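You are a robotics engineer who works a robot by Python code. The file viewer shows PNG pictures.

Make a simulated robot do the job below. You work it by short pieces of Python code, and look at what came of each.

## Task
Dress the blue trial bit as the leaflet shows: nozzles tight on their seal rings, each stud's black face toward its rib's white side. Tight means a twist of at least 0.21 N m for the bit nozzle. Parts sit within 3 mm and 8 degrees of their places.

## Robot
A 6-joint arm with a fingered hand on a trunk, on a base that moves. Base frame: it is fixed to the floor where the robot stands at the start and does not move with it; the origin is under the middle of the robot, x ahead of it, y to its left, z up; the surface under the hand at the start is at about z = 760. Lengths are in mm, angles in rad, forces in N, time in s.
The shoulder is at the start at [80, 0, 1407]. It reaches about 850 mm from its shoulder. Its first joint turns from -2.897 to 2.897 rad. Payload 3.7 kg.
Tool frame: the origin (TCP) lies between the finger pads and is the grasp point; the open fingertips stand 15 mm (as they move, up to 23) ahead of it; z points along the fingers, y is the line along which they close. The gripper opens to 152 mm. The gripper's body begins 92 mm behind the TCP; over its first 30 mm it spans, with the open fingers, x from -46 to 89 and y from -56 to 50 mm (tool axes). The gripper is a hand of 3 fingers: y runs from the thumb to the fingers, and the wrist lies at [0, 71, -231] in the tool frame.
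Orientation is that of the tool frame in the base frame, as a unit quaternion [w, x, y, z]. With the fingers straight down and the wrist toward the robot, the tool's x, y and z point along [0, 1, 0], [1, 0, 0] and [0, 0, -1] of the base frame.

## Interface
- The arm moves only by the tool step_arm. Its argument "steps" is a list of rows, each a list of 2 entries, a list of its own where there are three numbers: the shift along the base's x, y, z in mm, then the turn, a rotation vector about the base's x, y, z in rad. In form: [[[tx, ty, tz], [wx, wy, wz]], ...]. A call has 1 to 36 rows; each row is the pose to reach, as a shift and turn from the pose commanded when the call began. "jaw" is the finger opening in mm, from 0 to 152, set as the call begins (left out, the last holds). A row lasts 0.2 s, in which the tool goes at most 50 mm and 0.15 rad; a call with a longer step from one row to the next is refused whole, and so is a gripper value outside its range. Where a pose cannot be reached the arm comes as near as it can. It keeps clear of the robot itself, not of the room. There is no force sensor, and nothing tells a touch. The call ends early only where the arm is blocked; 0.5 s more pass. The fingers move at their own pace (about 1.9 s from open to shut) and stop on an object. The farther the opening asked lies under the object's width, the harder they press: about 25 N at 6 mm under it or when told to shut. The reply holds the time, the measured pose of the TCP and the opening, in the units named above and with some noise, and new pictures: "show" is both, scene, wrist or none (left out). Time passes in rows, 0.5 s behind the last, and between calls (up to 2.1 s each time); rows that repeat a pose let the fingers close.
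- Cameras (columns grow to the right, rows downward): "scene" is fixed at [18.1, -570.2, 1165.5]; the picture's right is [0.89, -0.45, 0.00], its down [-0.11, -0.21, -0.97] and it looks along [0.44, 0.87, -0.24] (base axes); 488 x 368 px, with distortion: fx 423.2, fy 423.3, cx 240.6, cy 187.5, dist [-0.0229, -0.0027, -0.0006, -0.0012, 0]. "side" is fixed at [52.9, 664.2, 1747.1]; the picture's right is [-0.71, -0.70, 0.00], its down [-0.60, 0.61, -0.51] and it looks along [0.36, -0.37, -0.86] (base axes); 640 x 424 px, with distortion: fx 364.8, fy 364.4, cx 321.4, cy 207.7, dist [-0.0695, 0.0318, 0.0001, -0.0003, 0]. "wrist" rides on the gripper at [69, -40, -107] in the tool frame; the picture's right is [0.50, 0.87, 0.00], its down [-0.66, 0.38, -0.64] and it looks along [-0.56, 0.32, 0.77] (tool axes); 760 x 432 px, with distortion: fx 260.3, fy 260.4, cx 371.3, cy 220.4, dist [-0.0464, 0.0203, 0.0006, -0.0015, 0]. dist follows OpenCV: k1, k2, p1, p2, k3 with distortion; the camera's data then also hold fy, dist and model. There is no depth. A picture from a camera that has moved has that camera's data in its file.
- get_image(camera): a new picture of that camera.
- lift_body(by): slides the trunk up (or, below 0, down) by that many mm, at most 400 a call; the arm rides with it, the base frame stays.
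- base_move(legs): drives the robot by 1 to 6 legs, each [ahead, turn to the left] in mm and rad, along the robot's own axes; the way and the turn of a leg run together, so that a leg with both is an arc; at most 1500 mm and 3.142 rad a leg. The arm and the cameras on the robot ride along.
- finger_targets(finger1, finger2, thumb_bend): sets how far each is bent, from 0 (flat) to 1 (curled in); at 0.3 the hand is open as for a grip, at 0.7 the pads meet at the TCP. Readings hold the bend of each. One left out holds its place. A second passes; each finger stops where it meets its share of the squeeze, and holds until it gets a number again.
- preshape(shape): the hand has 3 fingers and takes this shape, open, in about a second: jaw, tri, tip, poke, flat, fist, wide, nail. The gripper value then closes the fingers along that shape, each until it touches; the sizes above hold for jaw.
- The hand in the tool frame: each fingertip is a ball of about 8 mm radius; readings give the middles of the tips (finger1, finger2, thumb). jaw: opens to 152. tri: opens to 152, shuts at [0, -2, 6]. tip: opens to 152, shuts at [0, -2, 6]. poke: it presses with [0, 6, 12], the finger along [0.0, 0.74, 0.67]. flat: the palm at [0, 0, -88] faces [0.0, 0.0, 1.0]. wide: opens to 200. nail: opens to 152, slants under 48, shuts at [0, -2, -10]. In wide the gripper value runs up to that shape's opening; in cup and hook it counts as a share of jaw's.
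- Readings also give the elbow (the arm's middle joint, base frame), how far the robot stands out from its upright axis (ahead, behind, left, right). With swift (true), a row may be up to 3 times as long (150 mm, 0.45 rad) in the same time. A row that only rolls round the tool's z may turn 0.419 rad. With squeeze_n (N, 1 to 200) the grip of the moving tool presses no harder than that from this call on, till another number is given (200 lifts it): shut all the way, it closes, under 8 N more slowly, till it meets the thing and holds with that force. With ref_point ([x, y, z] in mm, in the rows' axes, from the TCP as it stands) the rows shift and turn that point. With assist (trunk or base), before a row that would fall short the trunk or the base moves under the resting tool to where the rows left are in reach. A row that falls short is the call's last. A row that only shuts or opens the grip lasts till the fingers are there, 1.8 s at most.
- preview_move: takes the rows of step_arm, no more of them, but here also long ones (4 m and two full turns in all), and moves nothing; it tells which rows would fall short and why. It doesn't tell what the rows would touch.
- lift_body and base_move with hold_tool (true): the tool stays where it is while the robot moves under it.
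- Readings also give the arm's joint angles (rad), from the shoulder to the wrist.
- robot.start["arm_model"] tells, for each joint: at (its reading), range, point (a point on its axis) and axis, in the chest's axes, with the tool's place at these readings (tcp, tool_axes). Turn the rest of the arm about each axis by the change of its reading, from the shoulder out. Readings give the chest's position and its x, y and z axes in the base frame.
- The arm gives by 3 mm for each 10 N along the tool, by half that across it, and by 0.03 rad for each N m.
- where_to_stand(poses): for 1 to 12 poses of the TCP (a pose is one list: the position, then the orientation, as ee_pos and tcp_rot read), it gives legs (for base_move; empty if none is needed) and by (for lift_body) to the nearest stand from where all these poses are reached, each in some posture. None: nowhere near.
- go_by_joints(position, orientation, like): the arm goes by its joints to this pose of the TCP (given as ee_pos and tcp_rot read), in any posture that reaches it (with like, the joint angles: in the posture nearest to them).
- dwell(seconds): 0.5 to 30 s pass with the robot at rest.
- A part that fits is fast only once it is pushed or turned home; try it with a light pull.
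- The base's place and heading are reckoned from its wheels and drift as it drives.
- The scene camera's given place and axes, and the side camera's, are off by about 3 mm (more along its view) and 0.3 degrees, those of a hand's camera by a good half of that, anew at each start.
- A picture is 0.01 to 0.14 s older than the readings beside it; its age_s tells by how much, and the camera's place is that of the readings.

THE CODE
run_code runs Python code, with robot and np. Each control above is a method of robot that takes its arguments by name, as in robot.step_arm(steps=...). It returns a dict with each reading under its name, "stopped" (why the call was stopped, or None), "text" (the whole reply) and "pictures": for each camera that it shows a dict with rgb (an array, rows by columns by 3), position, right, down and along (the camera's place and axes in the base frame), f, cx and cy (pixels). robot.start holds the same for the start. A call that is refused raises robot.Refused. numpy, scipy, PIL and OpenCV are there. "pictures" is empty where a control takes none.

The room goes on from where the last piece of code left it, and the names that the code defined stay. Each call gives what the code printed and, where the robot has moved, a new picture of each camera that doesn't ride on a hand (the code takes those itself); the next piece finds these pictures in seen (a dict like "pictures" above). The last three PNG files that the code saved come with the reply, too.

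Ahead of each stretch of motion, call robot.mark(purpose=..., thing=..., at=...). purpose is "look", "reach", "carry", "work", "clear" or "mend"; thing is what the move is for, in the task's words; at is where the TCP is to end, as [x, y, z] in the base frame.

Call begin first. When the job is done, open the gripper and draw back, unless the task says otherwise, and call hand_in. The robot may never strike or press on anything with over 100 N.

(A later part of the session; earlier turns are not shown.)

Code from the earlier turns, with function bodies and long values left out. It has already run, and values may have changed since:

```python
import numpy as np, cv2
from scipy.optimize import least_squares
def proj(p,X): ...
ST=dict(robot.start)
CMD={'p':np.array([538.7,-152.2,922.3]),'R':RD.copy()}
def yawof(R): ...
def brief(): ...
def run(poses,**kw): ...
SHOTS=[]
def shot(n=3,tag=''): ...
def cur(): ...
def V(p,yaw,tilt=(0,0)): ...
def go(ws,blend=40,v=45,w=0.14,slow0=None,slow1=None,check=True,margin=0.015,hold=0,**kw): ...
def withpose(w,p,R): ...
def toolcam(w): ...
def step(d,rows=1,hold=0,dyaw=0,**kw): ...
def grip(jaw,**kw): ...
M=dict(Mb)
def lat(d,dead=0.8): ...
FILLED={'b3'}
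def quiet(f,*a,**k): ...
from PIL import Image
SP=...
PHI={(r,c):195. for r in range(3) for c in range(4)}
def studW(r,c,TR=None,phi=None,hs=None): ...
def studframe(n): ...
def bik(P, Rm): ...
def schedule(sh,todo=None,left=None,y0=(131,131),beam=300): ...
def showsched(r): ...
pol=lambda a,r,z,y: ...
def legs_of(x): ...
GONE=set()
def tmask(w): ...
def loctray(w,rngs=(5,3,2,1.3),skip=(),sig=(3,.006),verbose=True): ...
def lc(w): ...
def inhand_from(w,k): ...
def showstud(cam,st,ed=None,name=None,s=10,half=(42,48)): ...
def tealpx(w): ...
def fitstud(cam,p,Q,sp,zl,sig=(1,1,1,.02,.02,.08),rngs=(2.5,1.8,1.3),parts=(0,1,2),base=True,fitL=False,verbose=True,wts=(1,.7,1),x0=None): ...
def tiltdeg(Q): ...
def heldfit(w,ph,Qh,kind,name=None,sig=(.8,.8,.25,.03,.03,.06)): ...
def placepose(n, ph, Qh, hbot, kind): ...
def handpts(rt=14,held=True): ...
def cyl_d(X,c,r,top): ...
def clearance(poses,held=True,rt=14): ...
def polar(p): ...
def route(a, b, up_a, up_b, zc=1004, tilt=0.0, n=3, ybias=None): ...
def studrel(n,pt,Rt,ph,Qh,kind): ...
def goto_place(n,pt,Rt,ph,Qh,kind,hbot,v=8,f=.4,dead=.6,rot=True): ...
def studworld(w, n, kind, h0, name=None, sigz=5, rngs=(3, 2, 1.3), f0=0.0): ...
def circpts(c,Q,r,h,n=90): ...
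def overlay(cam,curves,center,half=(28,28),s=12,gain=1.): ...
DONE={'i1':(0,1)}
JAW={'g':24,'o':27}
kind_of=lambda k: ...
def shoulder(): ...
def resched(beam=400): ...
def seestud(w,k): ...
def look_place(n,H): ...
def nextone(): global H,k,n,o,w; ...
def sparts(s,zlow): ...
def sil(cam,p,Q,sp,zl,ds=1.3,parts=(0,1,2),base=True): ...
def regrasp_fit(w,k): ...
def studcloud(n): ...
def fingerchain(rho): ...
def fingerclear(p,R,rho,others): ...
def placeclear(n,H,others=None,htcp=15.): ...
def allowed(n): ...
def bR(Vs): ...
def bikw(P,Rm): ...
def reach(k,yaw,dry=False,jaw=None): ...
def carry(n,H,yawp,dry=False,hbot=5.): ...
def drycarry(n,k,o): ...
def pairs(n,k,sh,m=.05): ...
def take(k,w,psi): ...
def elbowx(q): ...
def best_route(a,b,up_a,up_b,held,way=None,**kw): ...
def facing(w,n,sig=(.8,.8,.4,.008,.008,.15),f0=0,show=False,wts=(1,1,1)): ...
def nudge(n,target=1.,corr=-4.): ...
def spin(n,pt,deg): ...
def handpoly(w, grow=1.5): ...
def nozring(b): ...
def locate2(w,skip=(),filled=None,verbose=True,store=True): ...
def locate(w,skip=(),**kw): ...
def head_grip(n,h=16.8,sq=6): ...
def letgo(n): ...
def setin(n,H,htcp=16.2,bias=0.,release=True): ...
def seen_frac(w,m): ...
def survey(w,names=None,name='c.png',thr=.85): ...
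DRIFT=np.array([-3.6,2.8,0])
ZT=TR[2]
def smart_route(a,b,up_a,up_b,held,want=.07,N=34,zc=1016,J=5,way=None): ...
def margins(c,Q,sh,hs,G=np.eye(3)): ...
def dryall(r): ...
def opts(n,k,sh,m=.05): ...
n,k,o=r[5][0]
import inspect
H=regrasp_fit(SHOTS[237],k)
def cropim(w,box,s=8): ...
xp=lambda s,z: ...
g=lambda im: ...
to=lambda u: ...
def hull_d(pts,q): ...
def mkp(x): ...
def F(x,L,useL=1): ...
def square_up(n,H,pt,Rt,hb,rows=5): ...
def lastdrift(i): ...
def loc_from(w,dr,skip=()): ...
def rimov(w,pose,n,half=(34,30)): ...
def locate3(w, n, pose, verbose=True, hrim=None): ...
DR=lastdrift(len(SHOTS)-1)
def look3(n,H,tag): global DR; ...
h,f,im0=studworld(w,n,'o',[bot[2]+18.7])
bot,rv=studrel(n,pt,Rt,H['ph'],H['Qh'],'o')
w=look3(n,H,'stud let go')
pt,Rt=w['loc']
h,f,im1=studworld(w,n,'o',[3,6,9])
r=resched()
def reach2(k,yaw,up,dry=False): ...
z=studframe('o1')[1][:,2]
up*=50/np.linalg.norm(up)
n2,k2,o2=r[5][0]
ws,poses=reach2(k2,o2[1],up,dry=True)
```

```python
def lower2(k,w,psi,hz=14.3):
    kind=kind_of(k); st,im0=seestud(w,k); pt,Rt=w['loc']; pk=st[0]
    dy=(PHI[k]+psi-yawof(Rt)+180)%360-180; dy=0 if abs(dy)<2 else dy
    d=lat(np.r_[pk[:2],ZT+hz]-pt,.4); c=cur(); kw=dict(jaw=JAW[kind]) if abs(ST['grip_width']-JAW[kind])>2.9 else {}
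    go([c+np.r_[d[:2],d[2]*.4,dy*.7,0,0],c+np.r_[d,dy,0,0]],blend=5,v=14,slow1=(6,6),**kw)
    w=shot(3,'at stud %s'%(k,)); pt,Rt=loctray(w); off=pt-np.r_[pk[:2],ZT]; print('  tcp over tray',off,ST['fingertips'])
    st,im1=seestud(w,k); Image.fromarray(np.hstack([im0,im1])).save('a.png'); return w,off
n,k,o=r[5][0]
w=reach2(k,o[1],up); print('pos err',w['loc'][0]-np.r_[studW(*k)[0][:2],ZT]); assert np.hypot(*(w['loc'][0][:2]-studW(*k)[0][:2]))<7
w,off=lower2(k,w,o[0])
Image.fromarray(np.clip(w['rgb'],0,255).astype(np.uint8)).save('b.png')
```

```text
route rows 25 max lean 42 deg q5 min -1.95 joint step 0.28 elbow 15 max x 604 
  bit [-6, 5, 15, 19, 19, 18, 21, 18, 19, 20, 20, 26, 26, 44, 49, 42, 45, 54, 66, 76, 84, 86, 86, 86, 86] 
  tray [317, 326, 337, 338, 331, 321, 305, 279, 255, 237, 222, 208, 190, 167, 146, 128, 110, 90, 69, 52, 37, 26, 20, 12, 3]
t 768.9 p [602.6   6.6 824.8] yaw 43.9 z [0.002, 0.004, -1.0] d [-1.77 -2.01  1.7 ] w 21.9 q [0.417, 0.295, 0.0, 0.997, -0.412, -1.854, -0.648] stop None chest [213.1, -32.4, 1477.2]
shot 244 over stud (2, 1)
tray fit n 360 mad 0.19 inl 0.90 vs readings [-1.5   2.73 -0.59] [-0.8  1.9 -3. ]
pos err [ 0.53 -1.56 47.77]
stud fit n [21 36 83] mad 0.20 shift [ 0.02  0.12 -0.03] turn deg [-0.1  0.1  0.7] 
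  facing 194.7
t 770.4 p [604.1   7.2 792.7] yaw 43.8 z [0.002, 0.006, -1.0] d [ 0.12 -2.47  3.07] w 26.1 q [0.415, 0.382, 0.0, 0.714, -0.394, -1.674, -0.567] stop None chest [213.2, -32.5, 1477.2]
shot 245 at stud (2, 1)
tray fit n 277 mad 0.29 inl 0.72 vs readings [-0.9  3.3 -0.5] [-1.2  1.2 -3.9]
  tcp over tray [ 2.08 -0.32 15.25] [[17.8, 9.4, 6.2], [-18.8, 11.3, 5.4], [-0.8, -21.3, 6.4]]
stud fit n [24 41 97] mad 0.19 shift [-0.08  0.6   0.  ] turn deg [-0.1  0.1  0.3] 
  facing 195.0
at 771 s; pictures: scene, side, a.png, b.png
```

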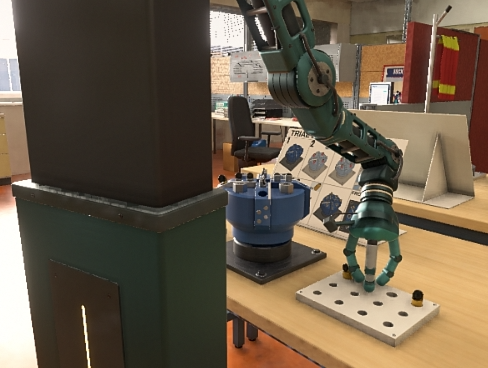

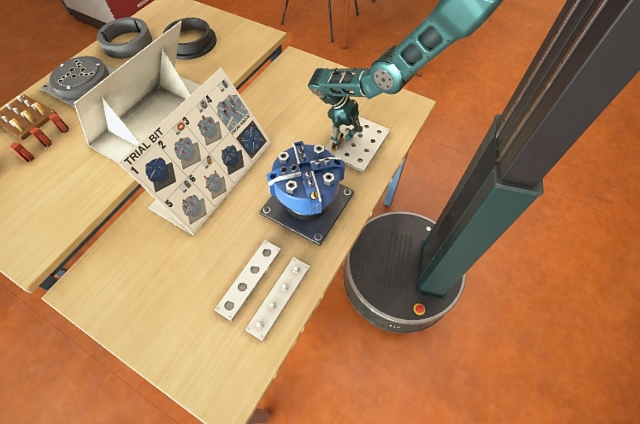

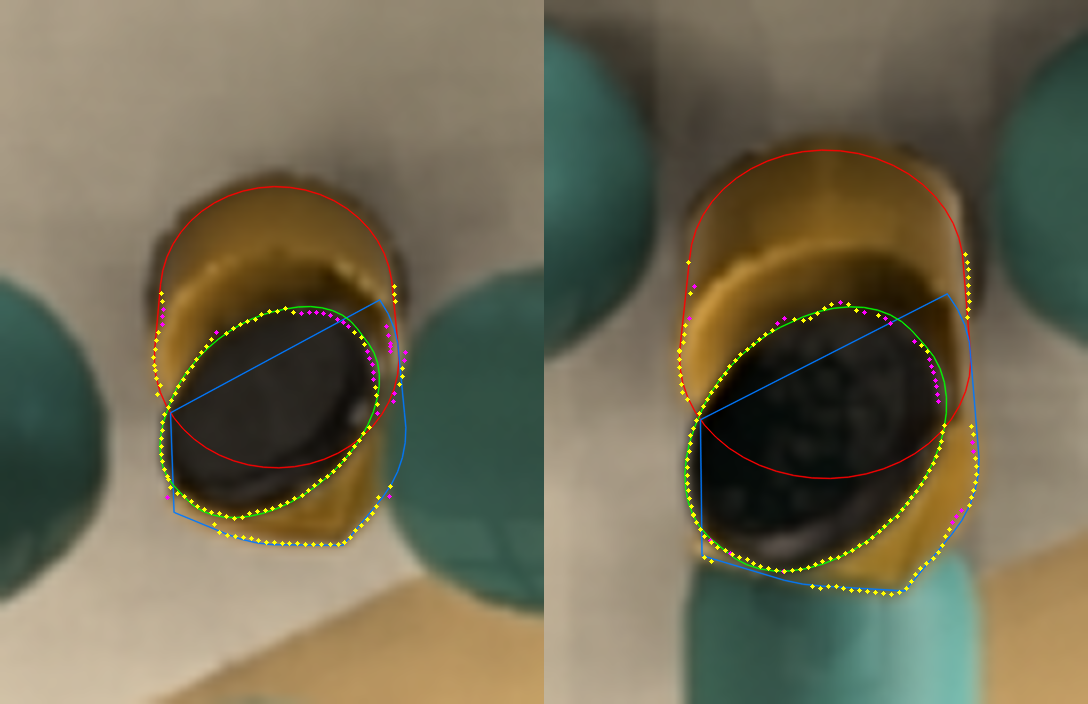

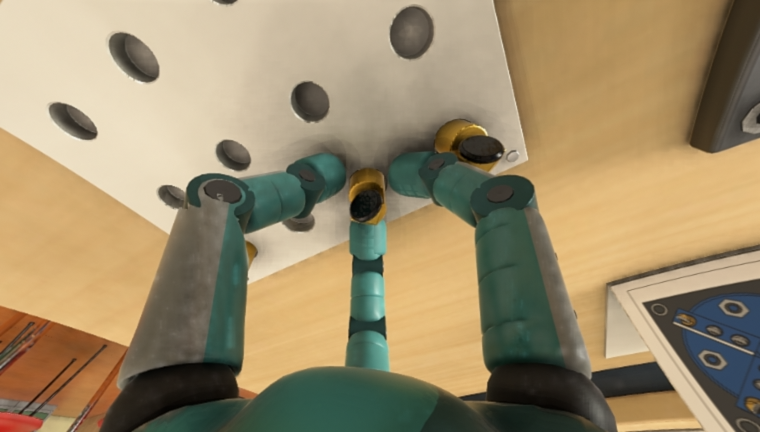

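```python
print([(i,round(float(s['loc'][0][2]-ZT),1)) for i,s in enumerate(SHOTS) if s['tag'].startswith('at stud') and 'loc' in s])
def close2(k,off,hz=14.1,sq=20):
    kind=kind_of(k); d=lat([-off[0],-off[1],hz-off[2]],.5)
    if abs(d[2])>.5 or np.hypot(*off[:2])>1.6: step(d)
    grip(0,squeeze_n=sq)
    w=shot(3,'gripped %s'%(k,)); pt,Rt=loctray(w,skip=(k,)); print('  tcp over tray',pt-np.r_[studW(*k)[0][:2],ZT]); H=regrasp_fit(w,k)
    Image.fromarray(showstud(toolcam(w),(H['ph'],H['Qh'],SP[kind],-11),None,s=10,half=(34,44))).save('a.png'); return H
H=close2(k,off); print(placeclear(n,H))
carry(n,H,o[2],dry=True);
```

```text
[(164, 15.3), (180, 16.0), (186, 14.8), (193, 15.8), (200, 15.7), (206, 15.4), (221, 15.1), (229, 15.4), (236, 16.5), (245, 15.3)]
t 771.3 p [604.6   6.8 791.8] yaw 43.9 z [0.007, 0.006, -1.0] d [ 2.21 -3.12  3.32] w 27.6 q [0.417, 0.379, 0.0, 0.719, -0.394, -1.672, -0.565] stop None chest [212.8, -32.9, 1477.3]
t 772.0 p [604.    7.8 793.2] yaw 43.8 z [0.008, 0.003, -1.0] d [ 1.61 -2.12  4.72] w 16.2 q [0.412, 0.377, 0.0, 0.721, -0.394, -1.676, -0.564] stop None chest [210.6, -31.5, 1477.4]
tips [[14.8, 7.6, 5.9], [-14.4, 8.1, 6.0], [-0.3, -16.7, 5.9]] [0.66, 0.65, 0.66]
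shot 246 gripped (2, 1)
tray fit n 225 mad 0.22 inl 0.85 vs readings [-1.58  2.96 -0.84] [ 0.7  1.3 -3.7]
  tcp over tray [ 0.96 -0.03 15.43]
stud fit n [ 0 40 95] mad 0.11 shift [ 0.37  0.19 -0.02] turn deg [-0.1  0.3 -0.4] 
  in hand [ 0.7  -1.11  4.4 ] [-0.  0. -1.]
{14: (16.0, 16.3), 17: (16.0, 16.3), 18.5: (16.0, 16.3), 20: (16.2, 16.5)}
  route rows 26 max lean 29 deg q5 min -1.94 joint step 0.18 elbow 93 max x 614 
  bit [87, 87, 85, 78, 70, 59, 48, 36, 26, 21, 23, 33, 47, 39, 31, 33, 38, 42, 43, 37, 29, 21, 13, 5, -8, -16] 
  tray [-12, -10, -3, 8, 18, 29, 40, 52, 65, 79, 92, 105, 118, 130, 141, 153, 164, 177, 189, 200, 208, 214, 215, 208, 199, 194]
every row is in reach {14: (16.0, 16.3), 17: (16.0, 16.3), 18.5: (16.0, 16.3), 20: (16.2, 16.5)}
at 772 s; pictures: scene, side, a.png
```

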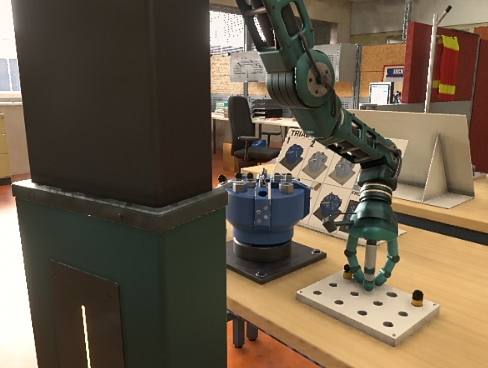

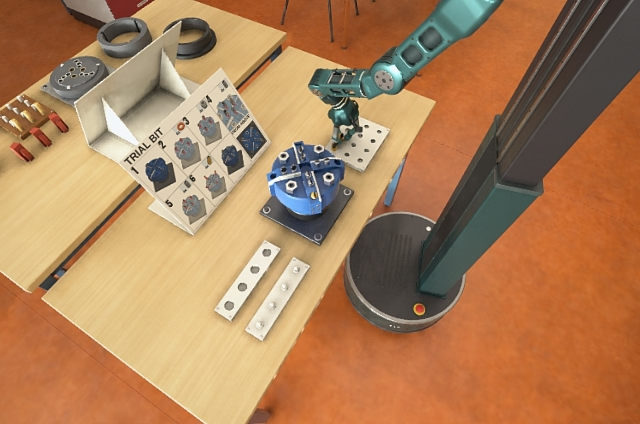

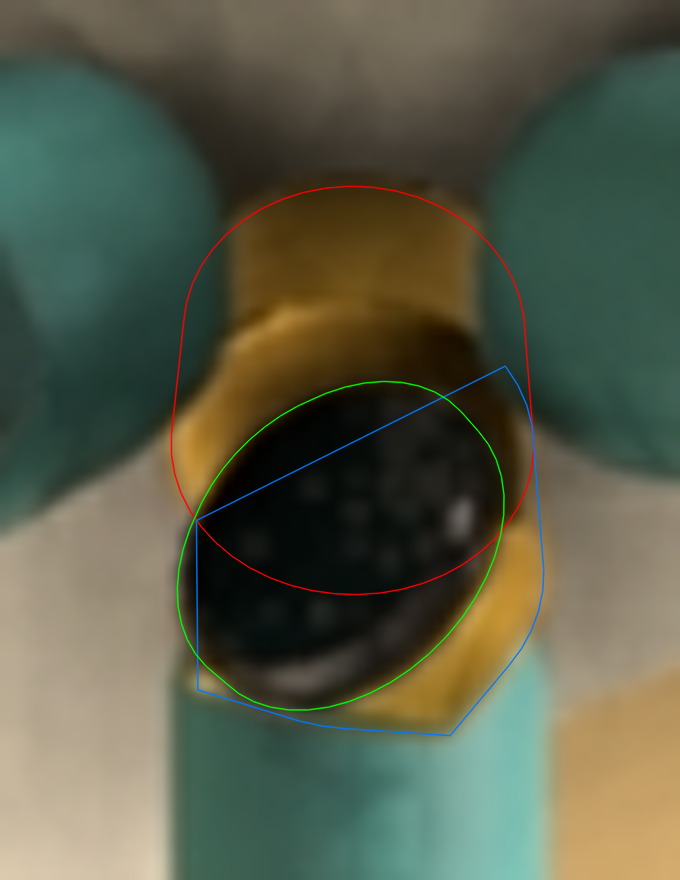

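```python
w=carry(n,H,o[2],hbot=7.5); print(ST['fingertips'])
Image.fromarray(np.clip(w['rgb'],0,255).astype(np.uint8)).save('a.png')
```

```text
route rows 26 max lean 29 deg q5 min -1.94 joint step 0.18 elbow 93 max x 615 
  bit [87, 87, 85, 78, 70, 59, 48, 36, 26, 21, 23, 33, 47, 39, 31, 32, 38, 42, 43, 38, 30, 23, 15, 7, -6, -14] 
  tray [-12, -10, -3, 8, 18, 28, 40, 52, 65, 78, 92, 105, 117, 129, 140, 152, 164, 176, 188, 200, 209, 215, 217, 210, 201, 195]
t 777.8 p [595.4 213.  971.3] yaw -93.7 z [-0.367, 0.212, -0.906] d [-0.5  -1.21  1.02] w 17.0 q [0.325, 0.316, 0.0, 1.396, 0.983, -1.717, 2.108] stop None chest [211.6, -31.7, 1476.8]
shot 247 stud over o3
fit n 44 mad 0.090 inl 0.91 vs readings [-1.51  1.86  0.83] [0.2 0.4 0. ]
  fit2 n 52 115 inl 0.85 0.83 moved [-1.16  0.31 -0.31] [-0.5 -2.2 -0.5]
stud fit n [28 43 96] mad 0.20 shift [-0.64  0.37  0.14] turn deg [-0.3  0.3  0.1] 
  held: shoulder [ 0.07 -0.73  4.26] bottom [ 0.12 -0.62 22.96] axis [-0.   -0.01 -1.  ] psi 61.0
  stud end in hole frame [-1.92  0.38  9.29] tilt [-0.4  0.5] facing off 0.2 tcp h 32.3
[[12.8, 7.5, 5.3], [-12.6, 6.8, 4.4], [-0.6, -14.7, 5.4]]
at 778 s; pictures: scene, side, b.png, a.png
```

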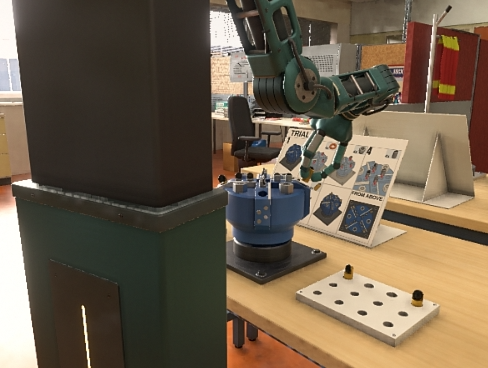

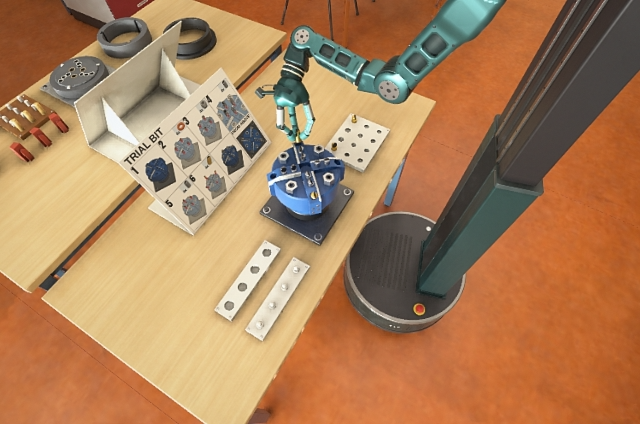

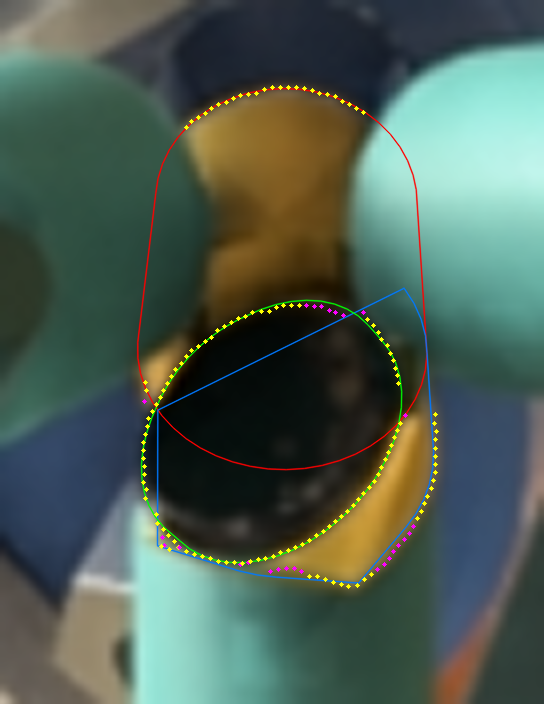

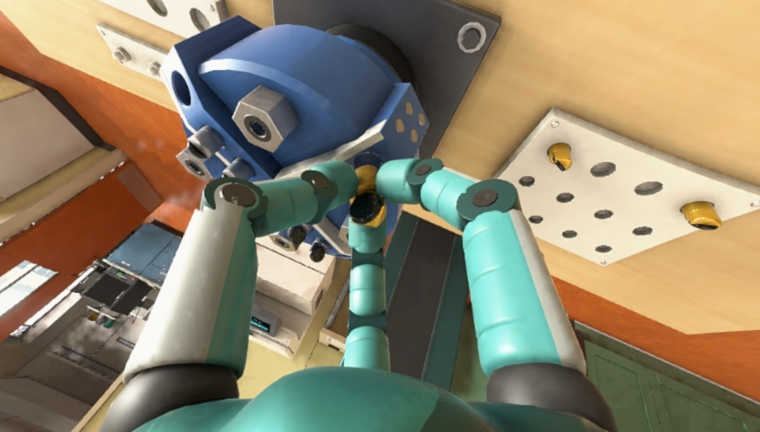

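```python
w['loc']=locate3(w,n,w['loc']); DR=lastdrift(len(SHOTS)-1); pt,Rt=w['loc']; bot,rv=studrel(n,pt,Rt,H['ph'],H['Qh'],'o')
im0=rimov(w,w['loc'],n)
robot.mark(purpose='carry',thing='gold stud',at=[float(x) for x in (placepose(n,H['ph'],H['Qh'],-7,'o')[0]-DR[0]).round()])
goto_place(n,pt,Rt,H['ph'],H['Qh'],'o',1.8,v=6,dead=.3)
w=look3(n,H,'mouth'); pt,Rt=w['loc']; bot,rv=studrel(n,pt,Rt,H['ph'],H['Qh'],'o')
ph,Qh,im=heldfit(w,H['ph'],H['Qh'],'o',None,sig=(.6,.6,.25,.025,.025,.05))
Image.fromarray(np.hstack([im0,rimov(w,w['loc'],n)])).save('a.png'); Image.fromarray(im).save('b.png')
```

```text
fit3 [(49, 0.2), (116, 0.2), (21, 0.1), (135, 0.3)] vs readings [-3.75  2.53 -0.36] [ 0.3  0.6 -0.5]
  stud end in hole frame [-2.18  1.07  8.02] tilt [-0.3  0.5] facing off 0.2 tcp h 31.0
t 779.1 p [593.5 214.2 965.1] yaw -94.1 z [-0.358, 0.22, -0.907] d [-1.8  -2.35  0.9 ] w 17.0 q [0.326, 0.305, 0.0, 1.386, 0.986, -1.695, 2.091] stop None chest [211.5, -31.9, 1476.8]
shot 248 mouth o3
  fit3 [(49, 0.2), (120, 0.19), (21, 0.09), (207, 0.4)] vs readings [-3.45  3.29 -0.62] [ 2.   2.2 -0.7]
  stud end in hole frame [-1.5  -0.02  1.92] tilt [-0.2 -0.2] facing off 0.0 tcp h 24.9
stud fit n [27 41 96] mad 0.20 shift [ 0.02 -0.01  0.06] turn deg [-0.1  0.   0. ] 
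  held: shoulder [ 0.09 -0.75  4.2 ] bottom [ 0.17 -0.61 22.9 ] axis [-0.   -0.01 -1.  ] psi 61.0
at 779 s; pictures: scene, side, a.png, b.png
```

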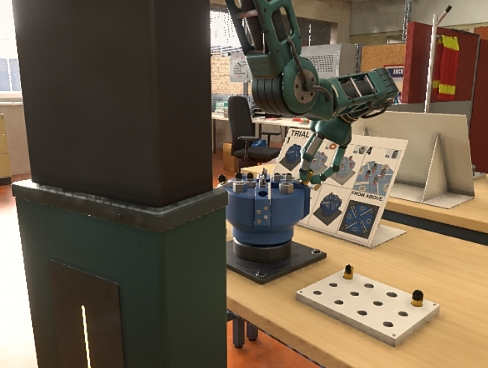

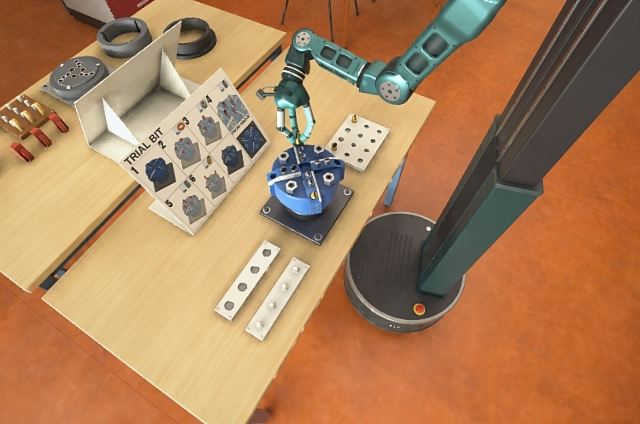

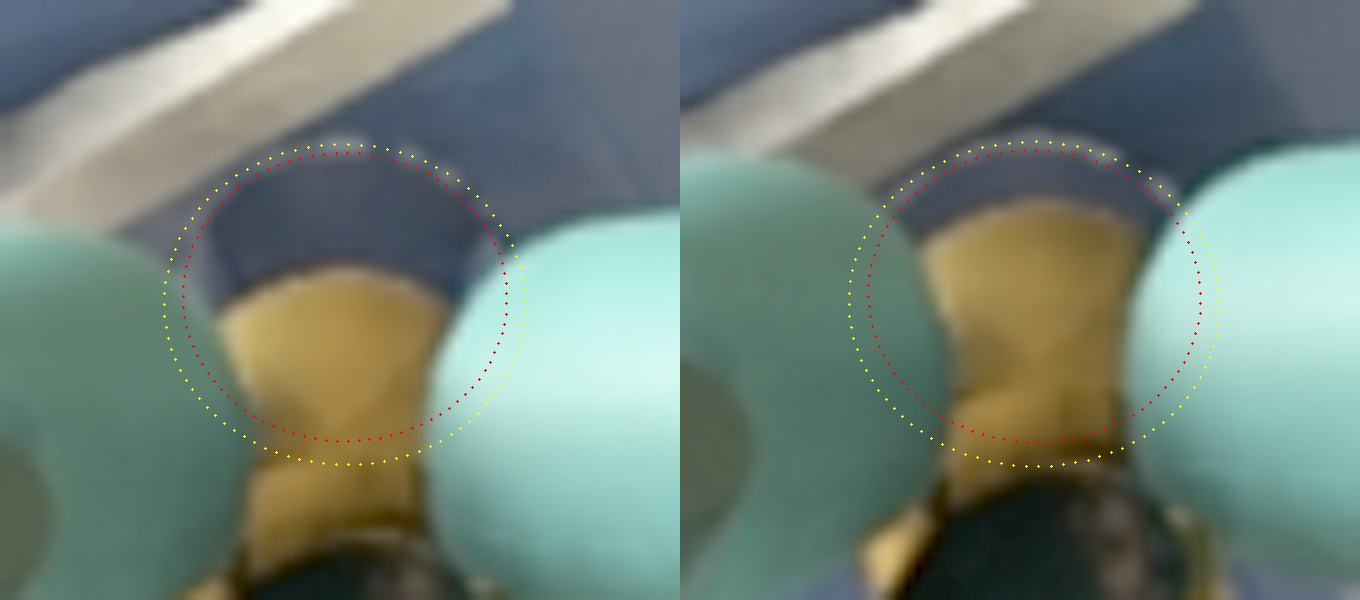

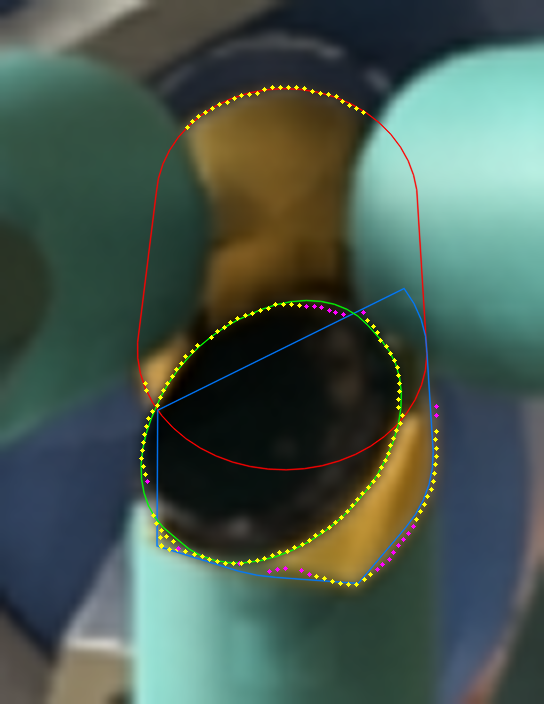

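```python
H['ph'],H['Qh']=ph,Qh
goto_place(n,pt,Rt,H['ph'],H['Qh'],'o',-7.2,v=3.5,f=.12,dead=.05,rot=False)
w=look3(n,H,'stud in'); pt,Rt=w['loc']; bot,rv=studrel(n,pt,Rt,H['ph'],H['Qh'],'o'); h,f,im1=studworld(w,n,'o',[bot[2]+18.7]); print(ST['fingertips'])
Image.fromarray(im1).save('a.png')
```

```text
t 780.8 p [593.1 218.  958.1] yaw -94.1 z [-0.36, 0.222, -0.906] d [ 0.44 -1.81  2.18] w 17.1 q [0.316, 0.298, 0.0, 1.367, 0.983, -1.672, 2.075] stop None chest [211.5, -32.0, 1476.8]
shot 249 stud in o3
  fit3 [(46, 0.09), (117, 0.2), (1, 1.03), (214, 0.39)] vs readings [-4.57  2.77 -0.59] [ 0.1  1.4 -0.5]
  stud end in hole frame [-0.17  0.43 -7.  ] tilt [-0.3 -0.1] facing off 0.0 tcp h 15.9
  o3: shoulder 12.38 over the mouth, side [0.17 0.19] facing off 0.4 tilt [-0.4  0.4] score 102/144
[[12.8, 7.5, 5.3], [-12.6, 6.8, 4.4], [0.1, -14.3, 5.2]]
at 781 s; pictures: scene, side, a.png
```

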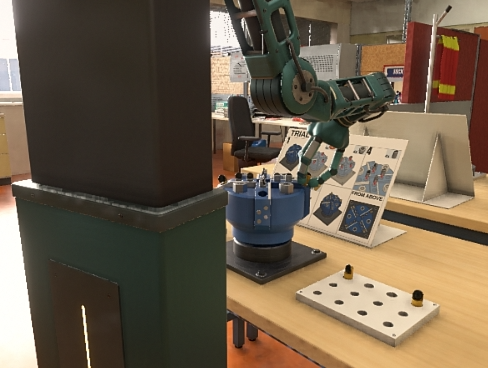

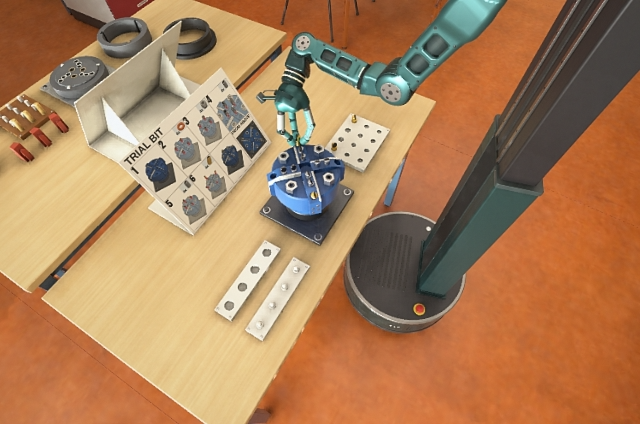

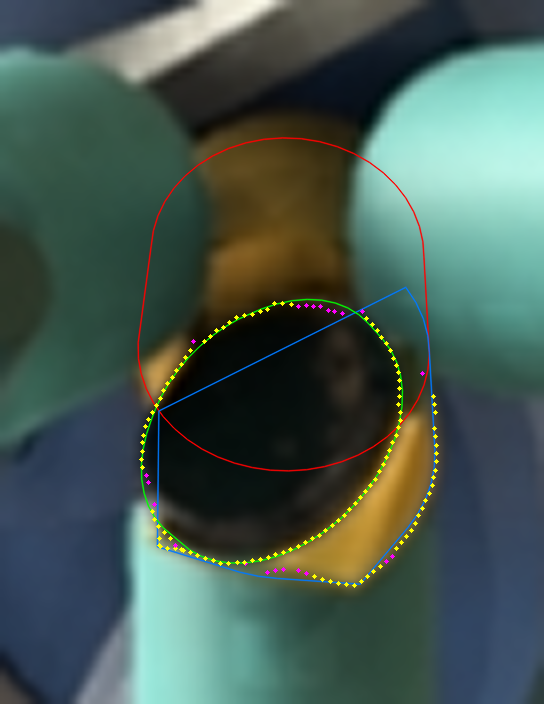

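```python
robot.mark(purpose='clear',thing='gold stud',at=[float(x) for x in CMD['p'].round()])
grip(27)
w=look3(n,H,'stud let go'); pt,Rt=w['loc']; h,f,im1=studworld(w,n,'o',[3,6,9,12])
Image.fromarray(np.hstack([im1,cropim(w,(337,145,405,233),8)])).save('a.png'); print(facing(w,n)[:4])
```

```text
t 782.1 p [592.1 218.3 957.8] yaw -94.2 z [-0.358, 0.224, -0.906] d [-0.56 -1.51  1.88] w 25.4 q [0.316, 0.3, 0.0, 1.368, 0.983, -1.674, 2.075] stop None chest [211.4, -32.0, 1476.8]
tips [[17.9, 10.4, 6.3], [-17.7, 10.7, 6.0], [0.1, -21.2, 5.7]] [0.64, 0.64, 0.63]
shot 250 stud let go o3
  fit3 [(51, 0.11), (90, 0.35), (23, 0.23), (124, 0.35)] vs readings [-4.39  1.4   0.87] [ 0.5 -4.6 -8.9]
  o3: shoulder 4.76 over the mouth, side [-0.44 -0.59] facing off -3.3 tilt [ 1.  -0.3] score 100/144
(np.float64(-3.545915820604133), array([-1.2 , -0.42,  3.65]), 100.5589816981335, 142)
at 782 s; pictures: scene, side, a.png
```

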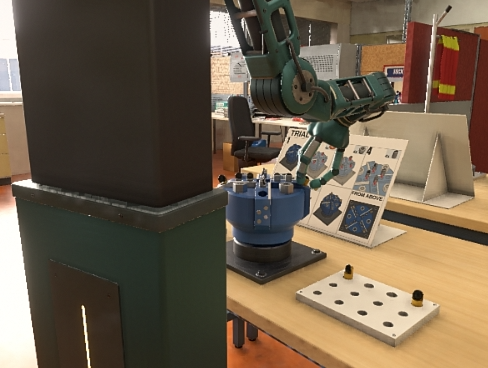

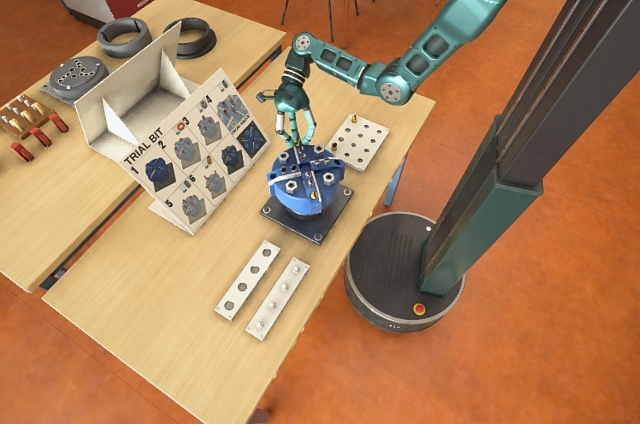

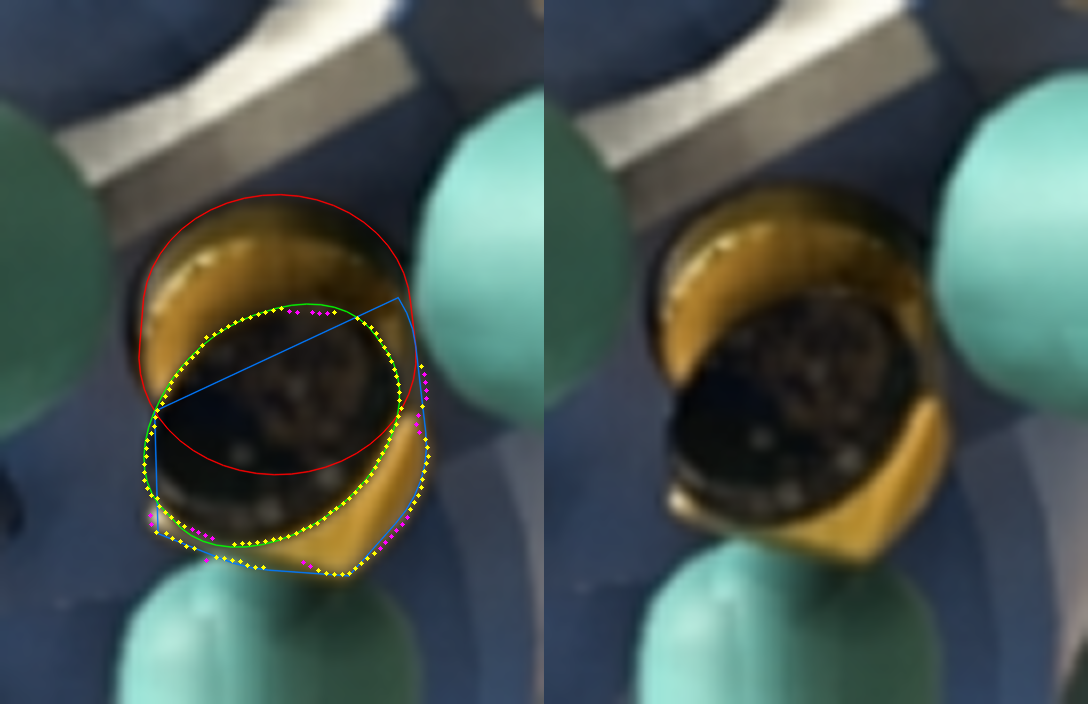

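```python
FILLED.add(n)
w=shot(6,'seated '+n); pt,Rt=locate(w,skip=(n,)); print(pt-SHOTS[249]['loc'][0]); h,f,im1=studworld(w,n,'o',[3,5]); print(facing(w,n)[:4])
w2=dict(w); w2['loc']=SHOTS[249]['loc']; h,f,im2=studworld(w2,n,'o',[3,5]); print(facing(w2,n)[:4])
c,Q=studframe(n); cam=withpose(w,pt,Rt)
im3=overlay(cam,[(circpts(c,Q,M['rhog']+M['ch'],0),(255,255,0)),(circpts(c,Q,9.5,3.2),(0,255,0))],c,half=(34,44),s=8,gain=1.6)
Image.fromarray(np.hstack([im1,im3])).save('a.png')
survey(w,name='b.png')
```

```text
shot 251 seated o3
fit n 46 mad 0.101 inl 0.98 vs readings [-3.71  2.16  0.58] [-0.3 -0.2 -0.7]
  fit2 n 53 99 inl 0.94 0.81 moved [-0.19  0.06 -0.05] [-0.4 -0.1 -1. ]
[ 0.7  -0.18  1.11]
  o3: shoulder 3.36 over the mouth, side [-0.2  -0.39] facing off -3.5 tilt [ 0.7 -0.1] score 97/145
(np.float64(-3.1299892923221506), array([-0.23, -0.59,  3.43]), 101.19718632033556, 143)
  o3: shoulder 2.43 over the mouth, side [-0.21 -0.36] facing off -3.3 tilt [0.6 0. ] score 100/146
(np.float64(-2.392795132451897), array([ 0.14, -0.79,  3.1 ]), 104.82324939897617, 142)
  i2 facing 5.4 [0.18 0.3  3.36] score 39/70 seen 1.00 from az 28 zen 67
  m2 facing -5.1 [ 0.07 -0.27  3.32] score 38/54 seen 1.00 from az 35 zen 68
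at 782 s; pictures: a.png, b.png
```

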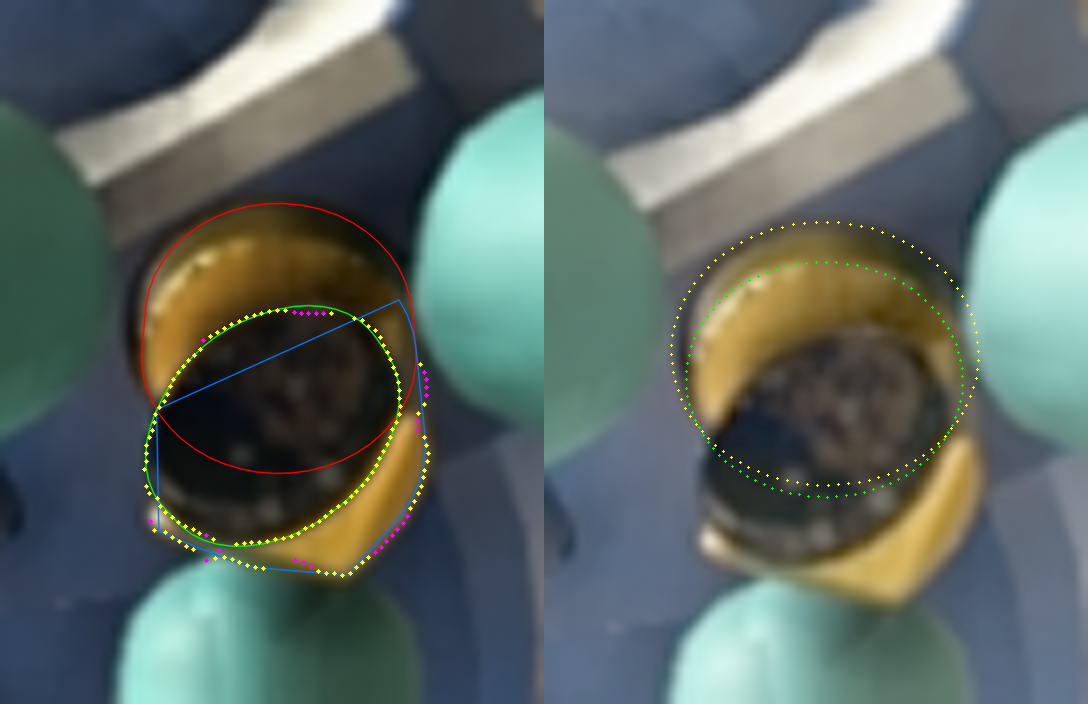

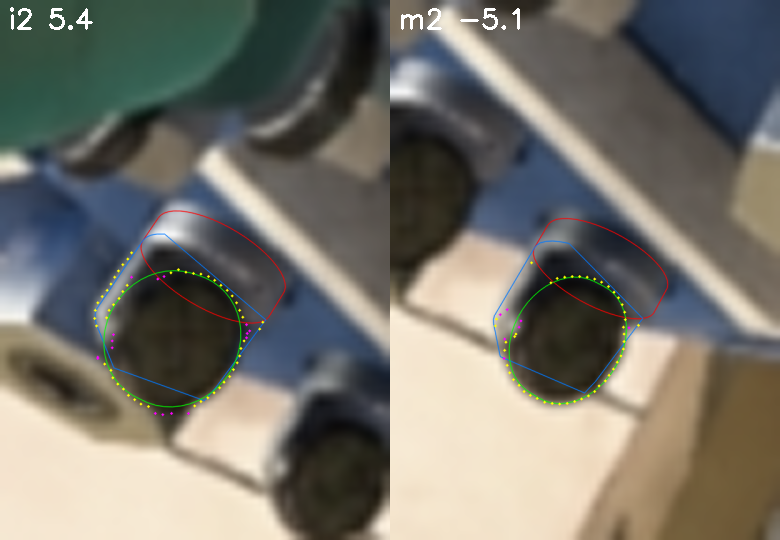

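```python
DONE[n]=H['k']; GONE.add(k); up=studframe(n)[1][:,2]*50
r=resched(); dryall(r)
n2,k2,o2=r[5][0]; ws,poses=reach2(k2,o2[1],up,dry=True); print([fingerclear(p+DRIFT,R,21,list(DONE))[0] for p,R in poses[:10]])
```

```text
cost 413
o0 (2, 0) psi 100 yaw -86 -> -111  rel -95 -> -162  margin 0.15
o2 (2, 3) psi 340 yaw -161 -> -51  rel -145 -> -96  margin 0.12
o0 (2, 0)
  route rows 11 max lean 25 deg q5 min -1.93 joint step 0.17 elbow 134 max x 609 
  bit [-4, 2, 23, 40, 40, 38, 31, 37, 41, 40, 40] 
  tray [191, 199, 212, 205, 179, 143, 103, 62, 32, 13, 3]
  route rows 17 max lean 44 deg q5 min -1.88 joint step 0.40 elbow 130 max x 632 
  bit [46, 46, 45, 37, 30, 27, 38, 40, 34, 27, 24, 19, 20, 15, 5, -8, -17] 
  tray [-10, -10, 9, 50, 93, 133, 170, 201, 228, 254, 279, 306, 324, 331, 327, 316, 309]
o2 (2, 3)
  route rows 17 max lean 25 deg q5 min -1.71 joint step 0.21 elbow 108 max x 629 
  bit [-5, 2, 21, 22, 21, 25, 32, 40, 58, 80, 104, 130, 158, 181, 194, 195, 195] 
  tray [305, 315, 328, 302, 270, 243, 221, 201, 184, 164, 148, 125, 95, 61, 32, 13, 3]
  route rows 20 max lean 25 deg q5 min -1.94 joint step 0.13 elbow -6 max x 629 
  bit [201, 201, 201, 192, 181, 172, 161, 136, 114, 94, 78, 66, 56, 44, 32, 23, 15, 4, -8, -17] 
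  tray [-10, -10, 4, 26, 49, 73, 95, 113, 129, 141, 151, 162, 176, 190, 201, 206, 206, 197, 188, 182]
  route rows 11 max lean 25 deg q5 min -1.93 joint step 0.17 elbow 134 max x 609 
  bit [-4, 2, 23, 40, 40, 38, 31, 37, 41, 40, 40] 
  tray [191, 199, 212, 205, 179, 143, 104, 63, 32, 13, 3]
[3.7, 13.3, 31.9, 45.4, 63.1, 65.0, 64.9, 80.2, 97.7, 109.1]
at 782 s; pictures: scene, side
```

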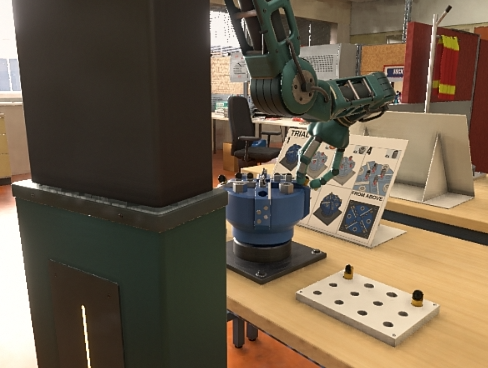

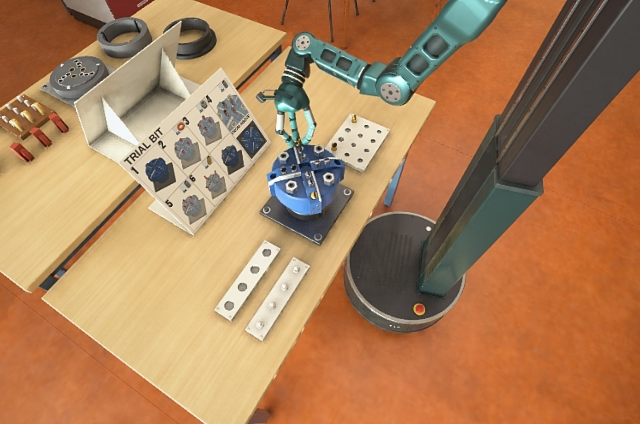

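```python
sc_,sd_=seen['scene'],seen['side']
def tri2(u1,u2):
    X=least_squares(lambda X:np.r_[proj(sc_,X)-u1,proj(sd_,X)-u2],[700,400,900]); return X.x,X.fun.round(1)
LF=[]
for u1,u2 in (((291,128),(131,159)),((408,140),(223,68)),((372,246),(271,141))):
    X,e_=tri2(np.array(u1,float),np.array(u2,float)); LF.append(X); print(X,e_)
LF=np.array(LF); uu,vv=np.meshgrid(np.linspace(0,1,40),np.linspace(0,1,25)); LFP=LF[1]+uu.reshape(-1,1)*(LF[0]-LF[1])+vv.reshape(-1,1)*(LF[2]-LF[1])
def leafclear(poses):
    P,r_=handpts(21,True); P=np.r_[P,[[0,71,-231],[0,35,-180]]]; r_=np.r_[r_,60,60]
    return [int((np.linalg.norm((p+DRIFT+P@R.T)[:,None]-LFP[None],axis=2).min(1)-r_).min()) for p,R in poses]
ws_,ps_=quiet(drycarry,n2,k2,o2) if False else drycarry(n2,k2,o2); print(leafclear(ps_)); print(leafclear(poses))
```

```text
(obs)
[ 798.38  594.26 1028.59] [ 0.2 -0.2  0.   0.2]
[ 912.74  213.93 1025.91] [ 0.1 -0.2  0.   0.2]
[777.63 177.51 767.11] [ 0.4 -0.3  0.2  0.7]
  route rows 17 max lean 44 deg q5 min -1.88 joint step 0.40 elbow 130 max x 632 
  bit [46, 46, 45, 37, 30, 27, 38, 40, 34, 27, 24, 19, 20, 15, 5, -8, -17] 
  tray [-10, -10, 9, 50, 93, 133, 170, 201, 228, 254, 279, 306, 324, 331, 327, 316, 309]
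[156, 162, 172, 181, 187, 184, 174, 157, 139, 124, 119, 123, 133, 140, 143, 141, 140]
[149, 151, 158, 181, 196, 198, 195, 186, 178, 171, 167]
at 782 s; pictures: none, as the robot has not moved
```

```python
n,k,o=r[5][0]
w=reach2(k,o[1],up); print('pos err',w['loc'][0]-np.r_[studW(*k)[0][:2],ZT]); assert np.hypot(*(w['loc'][0][:2]-studW(*k)[0][:2]))<7
w,off=lower2(k,w,o[0],hz=14.2); assert np.hypot(*off[:2])<3.2 and 14<off[2]<17.5
import shutil; shutil.copy('a.png','b.png')
def close3(k,off,sq=20):
    kind=kind_of(k)
    if off[2]>15.7 or np.hypot(*off[:2])>2.1: step(lat([-off[0],-off[1],14.5-off[2] if off[2]>15.7 else 0],.5))
    grip(0,squeeze_n=sq)
    w=shot(3,'gripped %s'%(k,)); pt,Rt=loctray(w,skip=(k,)); print('  tcp over tray',pt-np.r_[studW(*k)[0][:2],ZT]); H=regrasp_fit(w,k)
    Image.fromarray(showstud(toolcam(w),(H['ph'],H['Qh'],SP[kind],-11),None,s=10,half=(34,44))).save('a.png'); return H
H=close3(k,off); print(placeclear(n,H))
```

```text
route rows 11 max lean 25 deg q5 min -1.93 joint step 0.17 elbow 134 max x 609 
  bit [-4, 2, 23, 40, 40, 38, 31, 37, 41, 40, 40] 
  tray [191, 199, 212, 205, 179, 143, 104, 63, 32, 13, 3]
t 784.8 p [591.1  54.6 827. ] yaw -85.6 z [0.0, -0.006, -1.0] d [-0.96 -2.47  3.9 ] w 27.5 q [0.616, 0.089, 0.0, 1.293, 0.684, -1.522, 1.333] stop None chest [211.6, -32.1, 1476.8]
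shot 252 over stud (2, 0)
tray fit n 285 mad 0.18 inl 0.88 vs readings [-4.14  1.52 -0.76] [ 0.1  1.5 -2.2]
pos err [-2.48 -3.75 49.09]
stud fit n [20 21 59] mad 0.31 shift [-0.14  0.16  0.  ] turn deg [ 0.  -0.   0.2] 
  facing 174.3
t 786.1 p [595.5  58.9 791.9] yaw -85.8 z [0.0, -0.006, -1.0] d [ 1.08 -1.42  3.68] w 27.7 q [0.604, 0.152, 0.0, 1.068, 0.698, -1.389, 1.239] stop None chest [211.2, -32.1, 1476.9]
shot 253 at stud (2, 0)
tray fit n 262 mad 0.19 inl 0.84 vs readings [-4.84  1.17 -0.71] [-1.5  0.8  1.6]
  tcp over tray [ 1.    0.2  14.39] [[19.0, 9.7, 6.3], [-19.1, 10.7, 6.4], [-0.2, -21.0, 6.7]]
stud fit n [27 29 70] mad 0.21 shift [-0.02  0.08 -0.01] turn deg [ 0.  0. -3.] 
  facing 171.3
t 786.9 p [592.7  56.9 793.2] yaw -85.8 z [0.0, -0.004, -1.0] d [-1.72 -3.42  4.98] w 17.5 q [0.606, 0.15, 0.0, 1.07, 0.698, -1.391, 1.239] stop None chest [212.4, -31.7, 1477.9]
tips [[13.6, 8.5, 5.5], [-15.8, 9.2, 6.3], [-0.5, -16.7, 5.9]] [0.66, 0.64, 0.66]
shot 254 gripped (2, 0)
tray fit n 236 mad 0.18 inl 0.92 vs readings [-4.11  2.41 -1.23] [ 0.9  2.4 -3.5]
  tcp over tray [ 0.58 -0.39 14.7 ]
stud fit n [ 0 29 74] mad 0.30 shift [-0.74 -0.04 -0.04] turn deg [-0.2 -0.3 -0.4] 
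  in hand [ 0.19 -0.32  3.69] [ 0.    0.01 -1.  ]
{14: (11.2, 11.5), 17: (10.7, 11.0), 18.5: (10.6, 10.9), 20: (10.5, 10.8)}
at 787 s; pictures: scene, side, b.png, a.png
```

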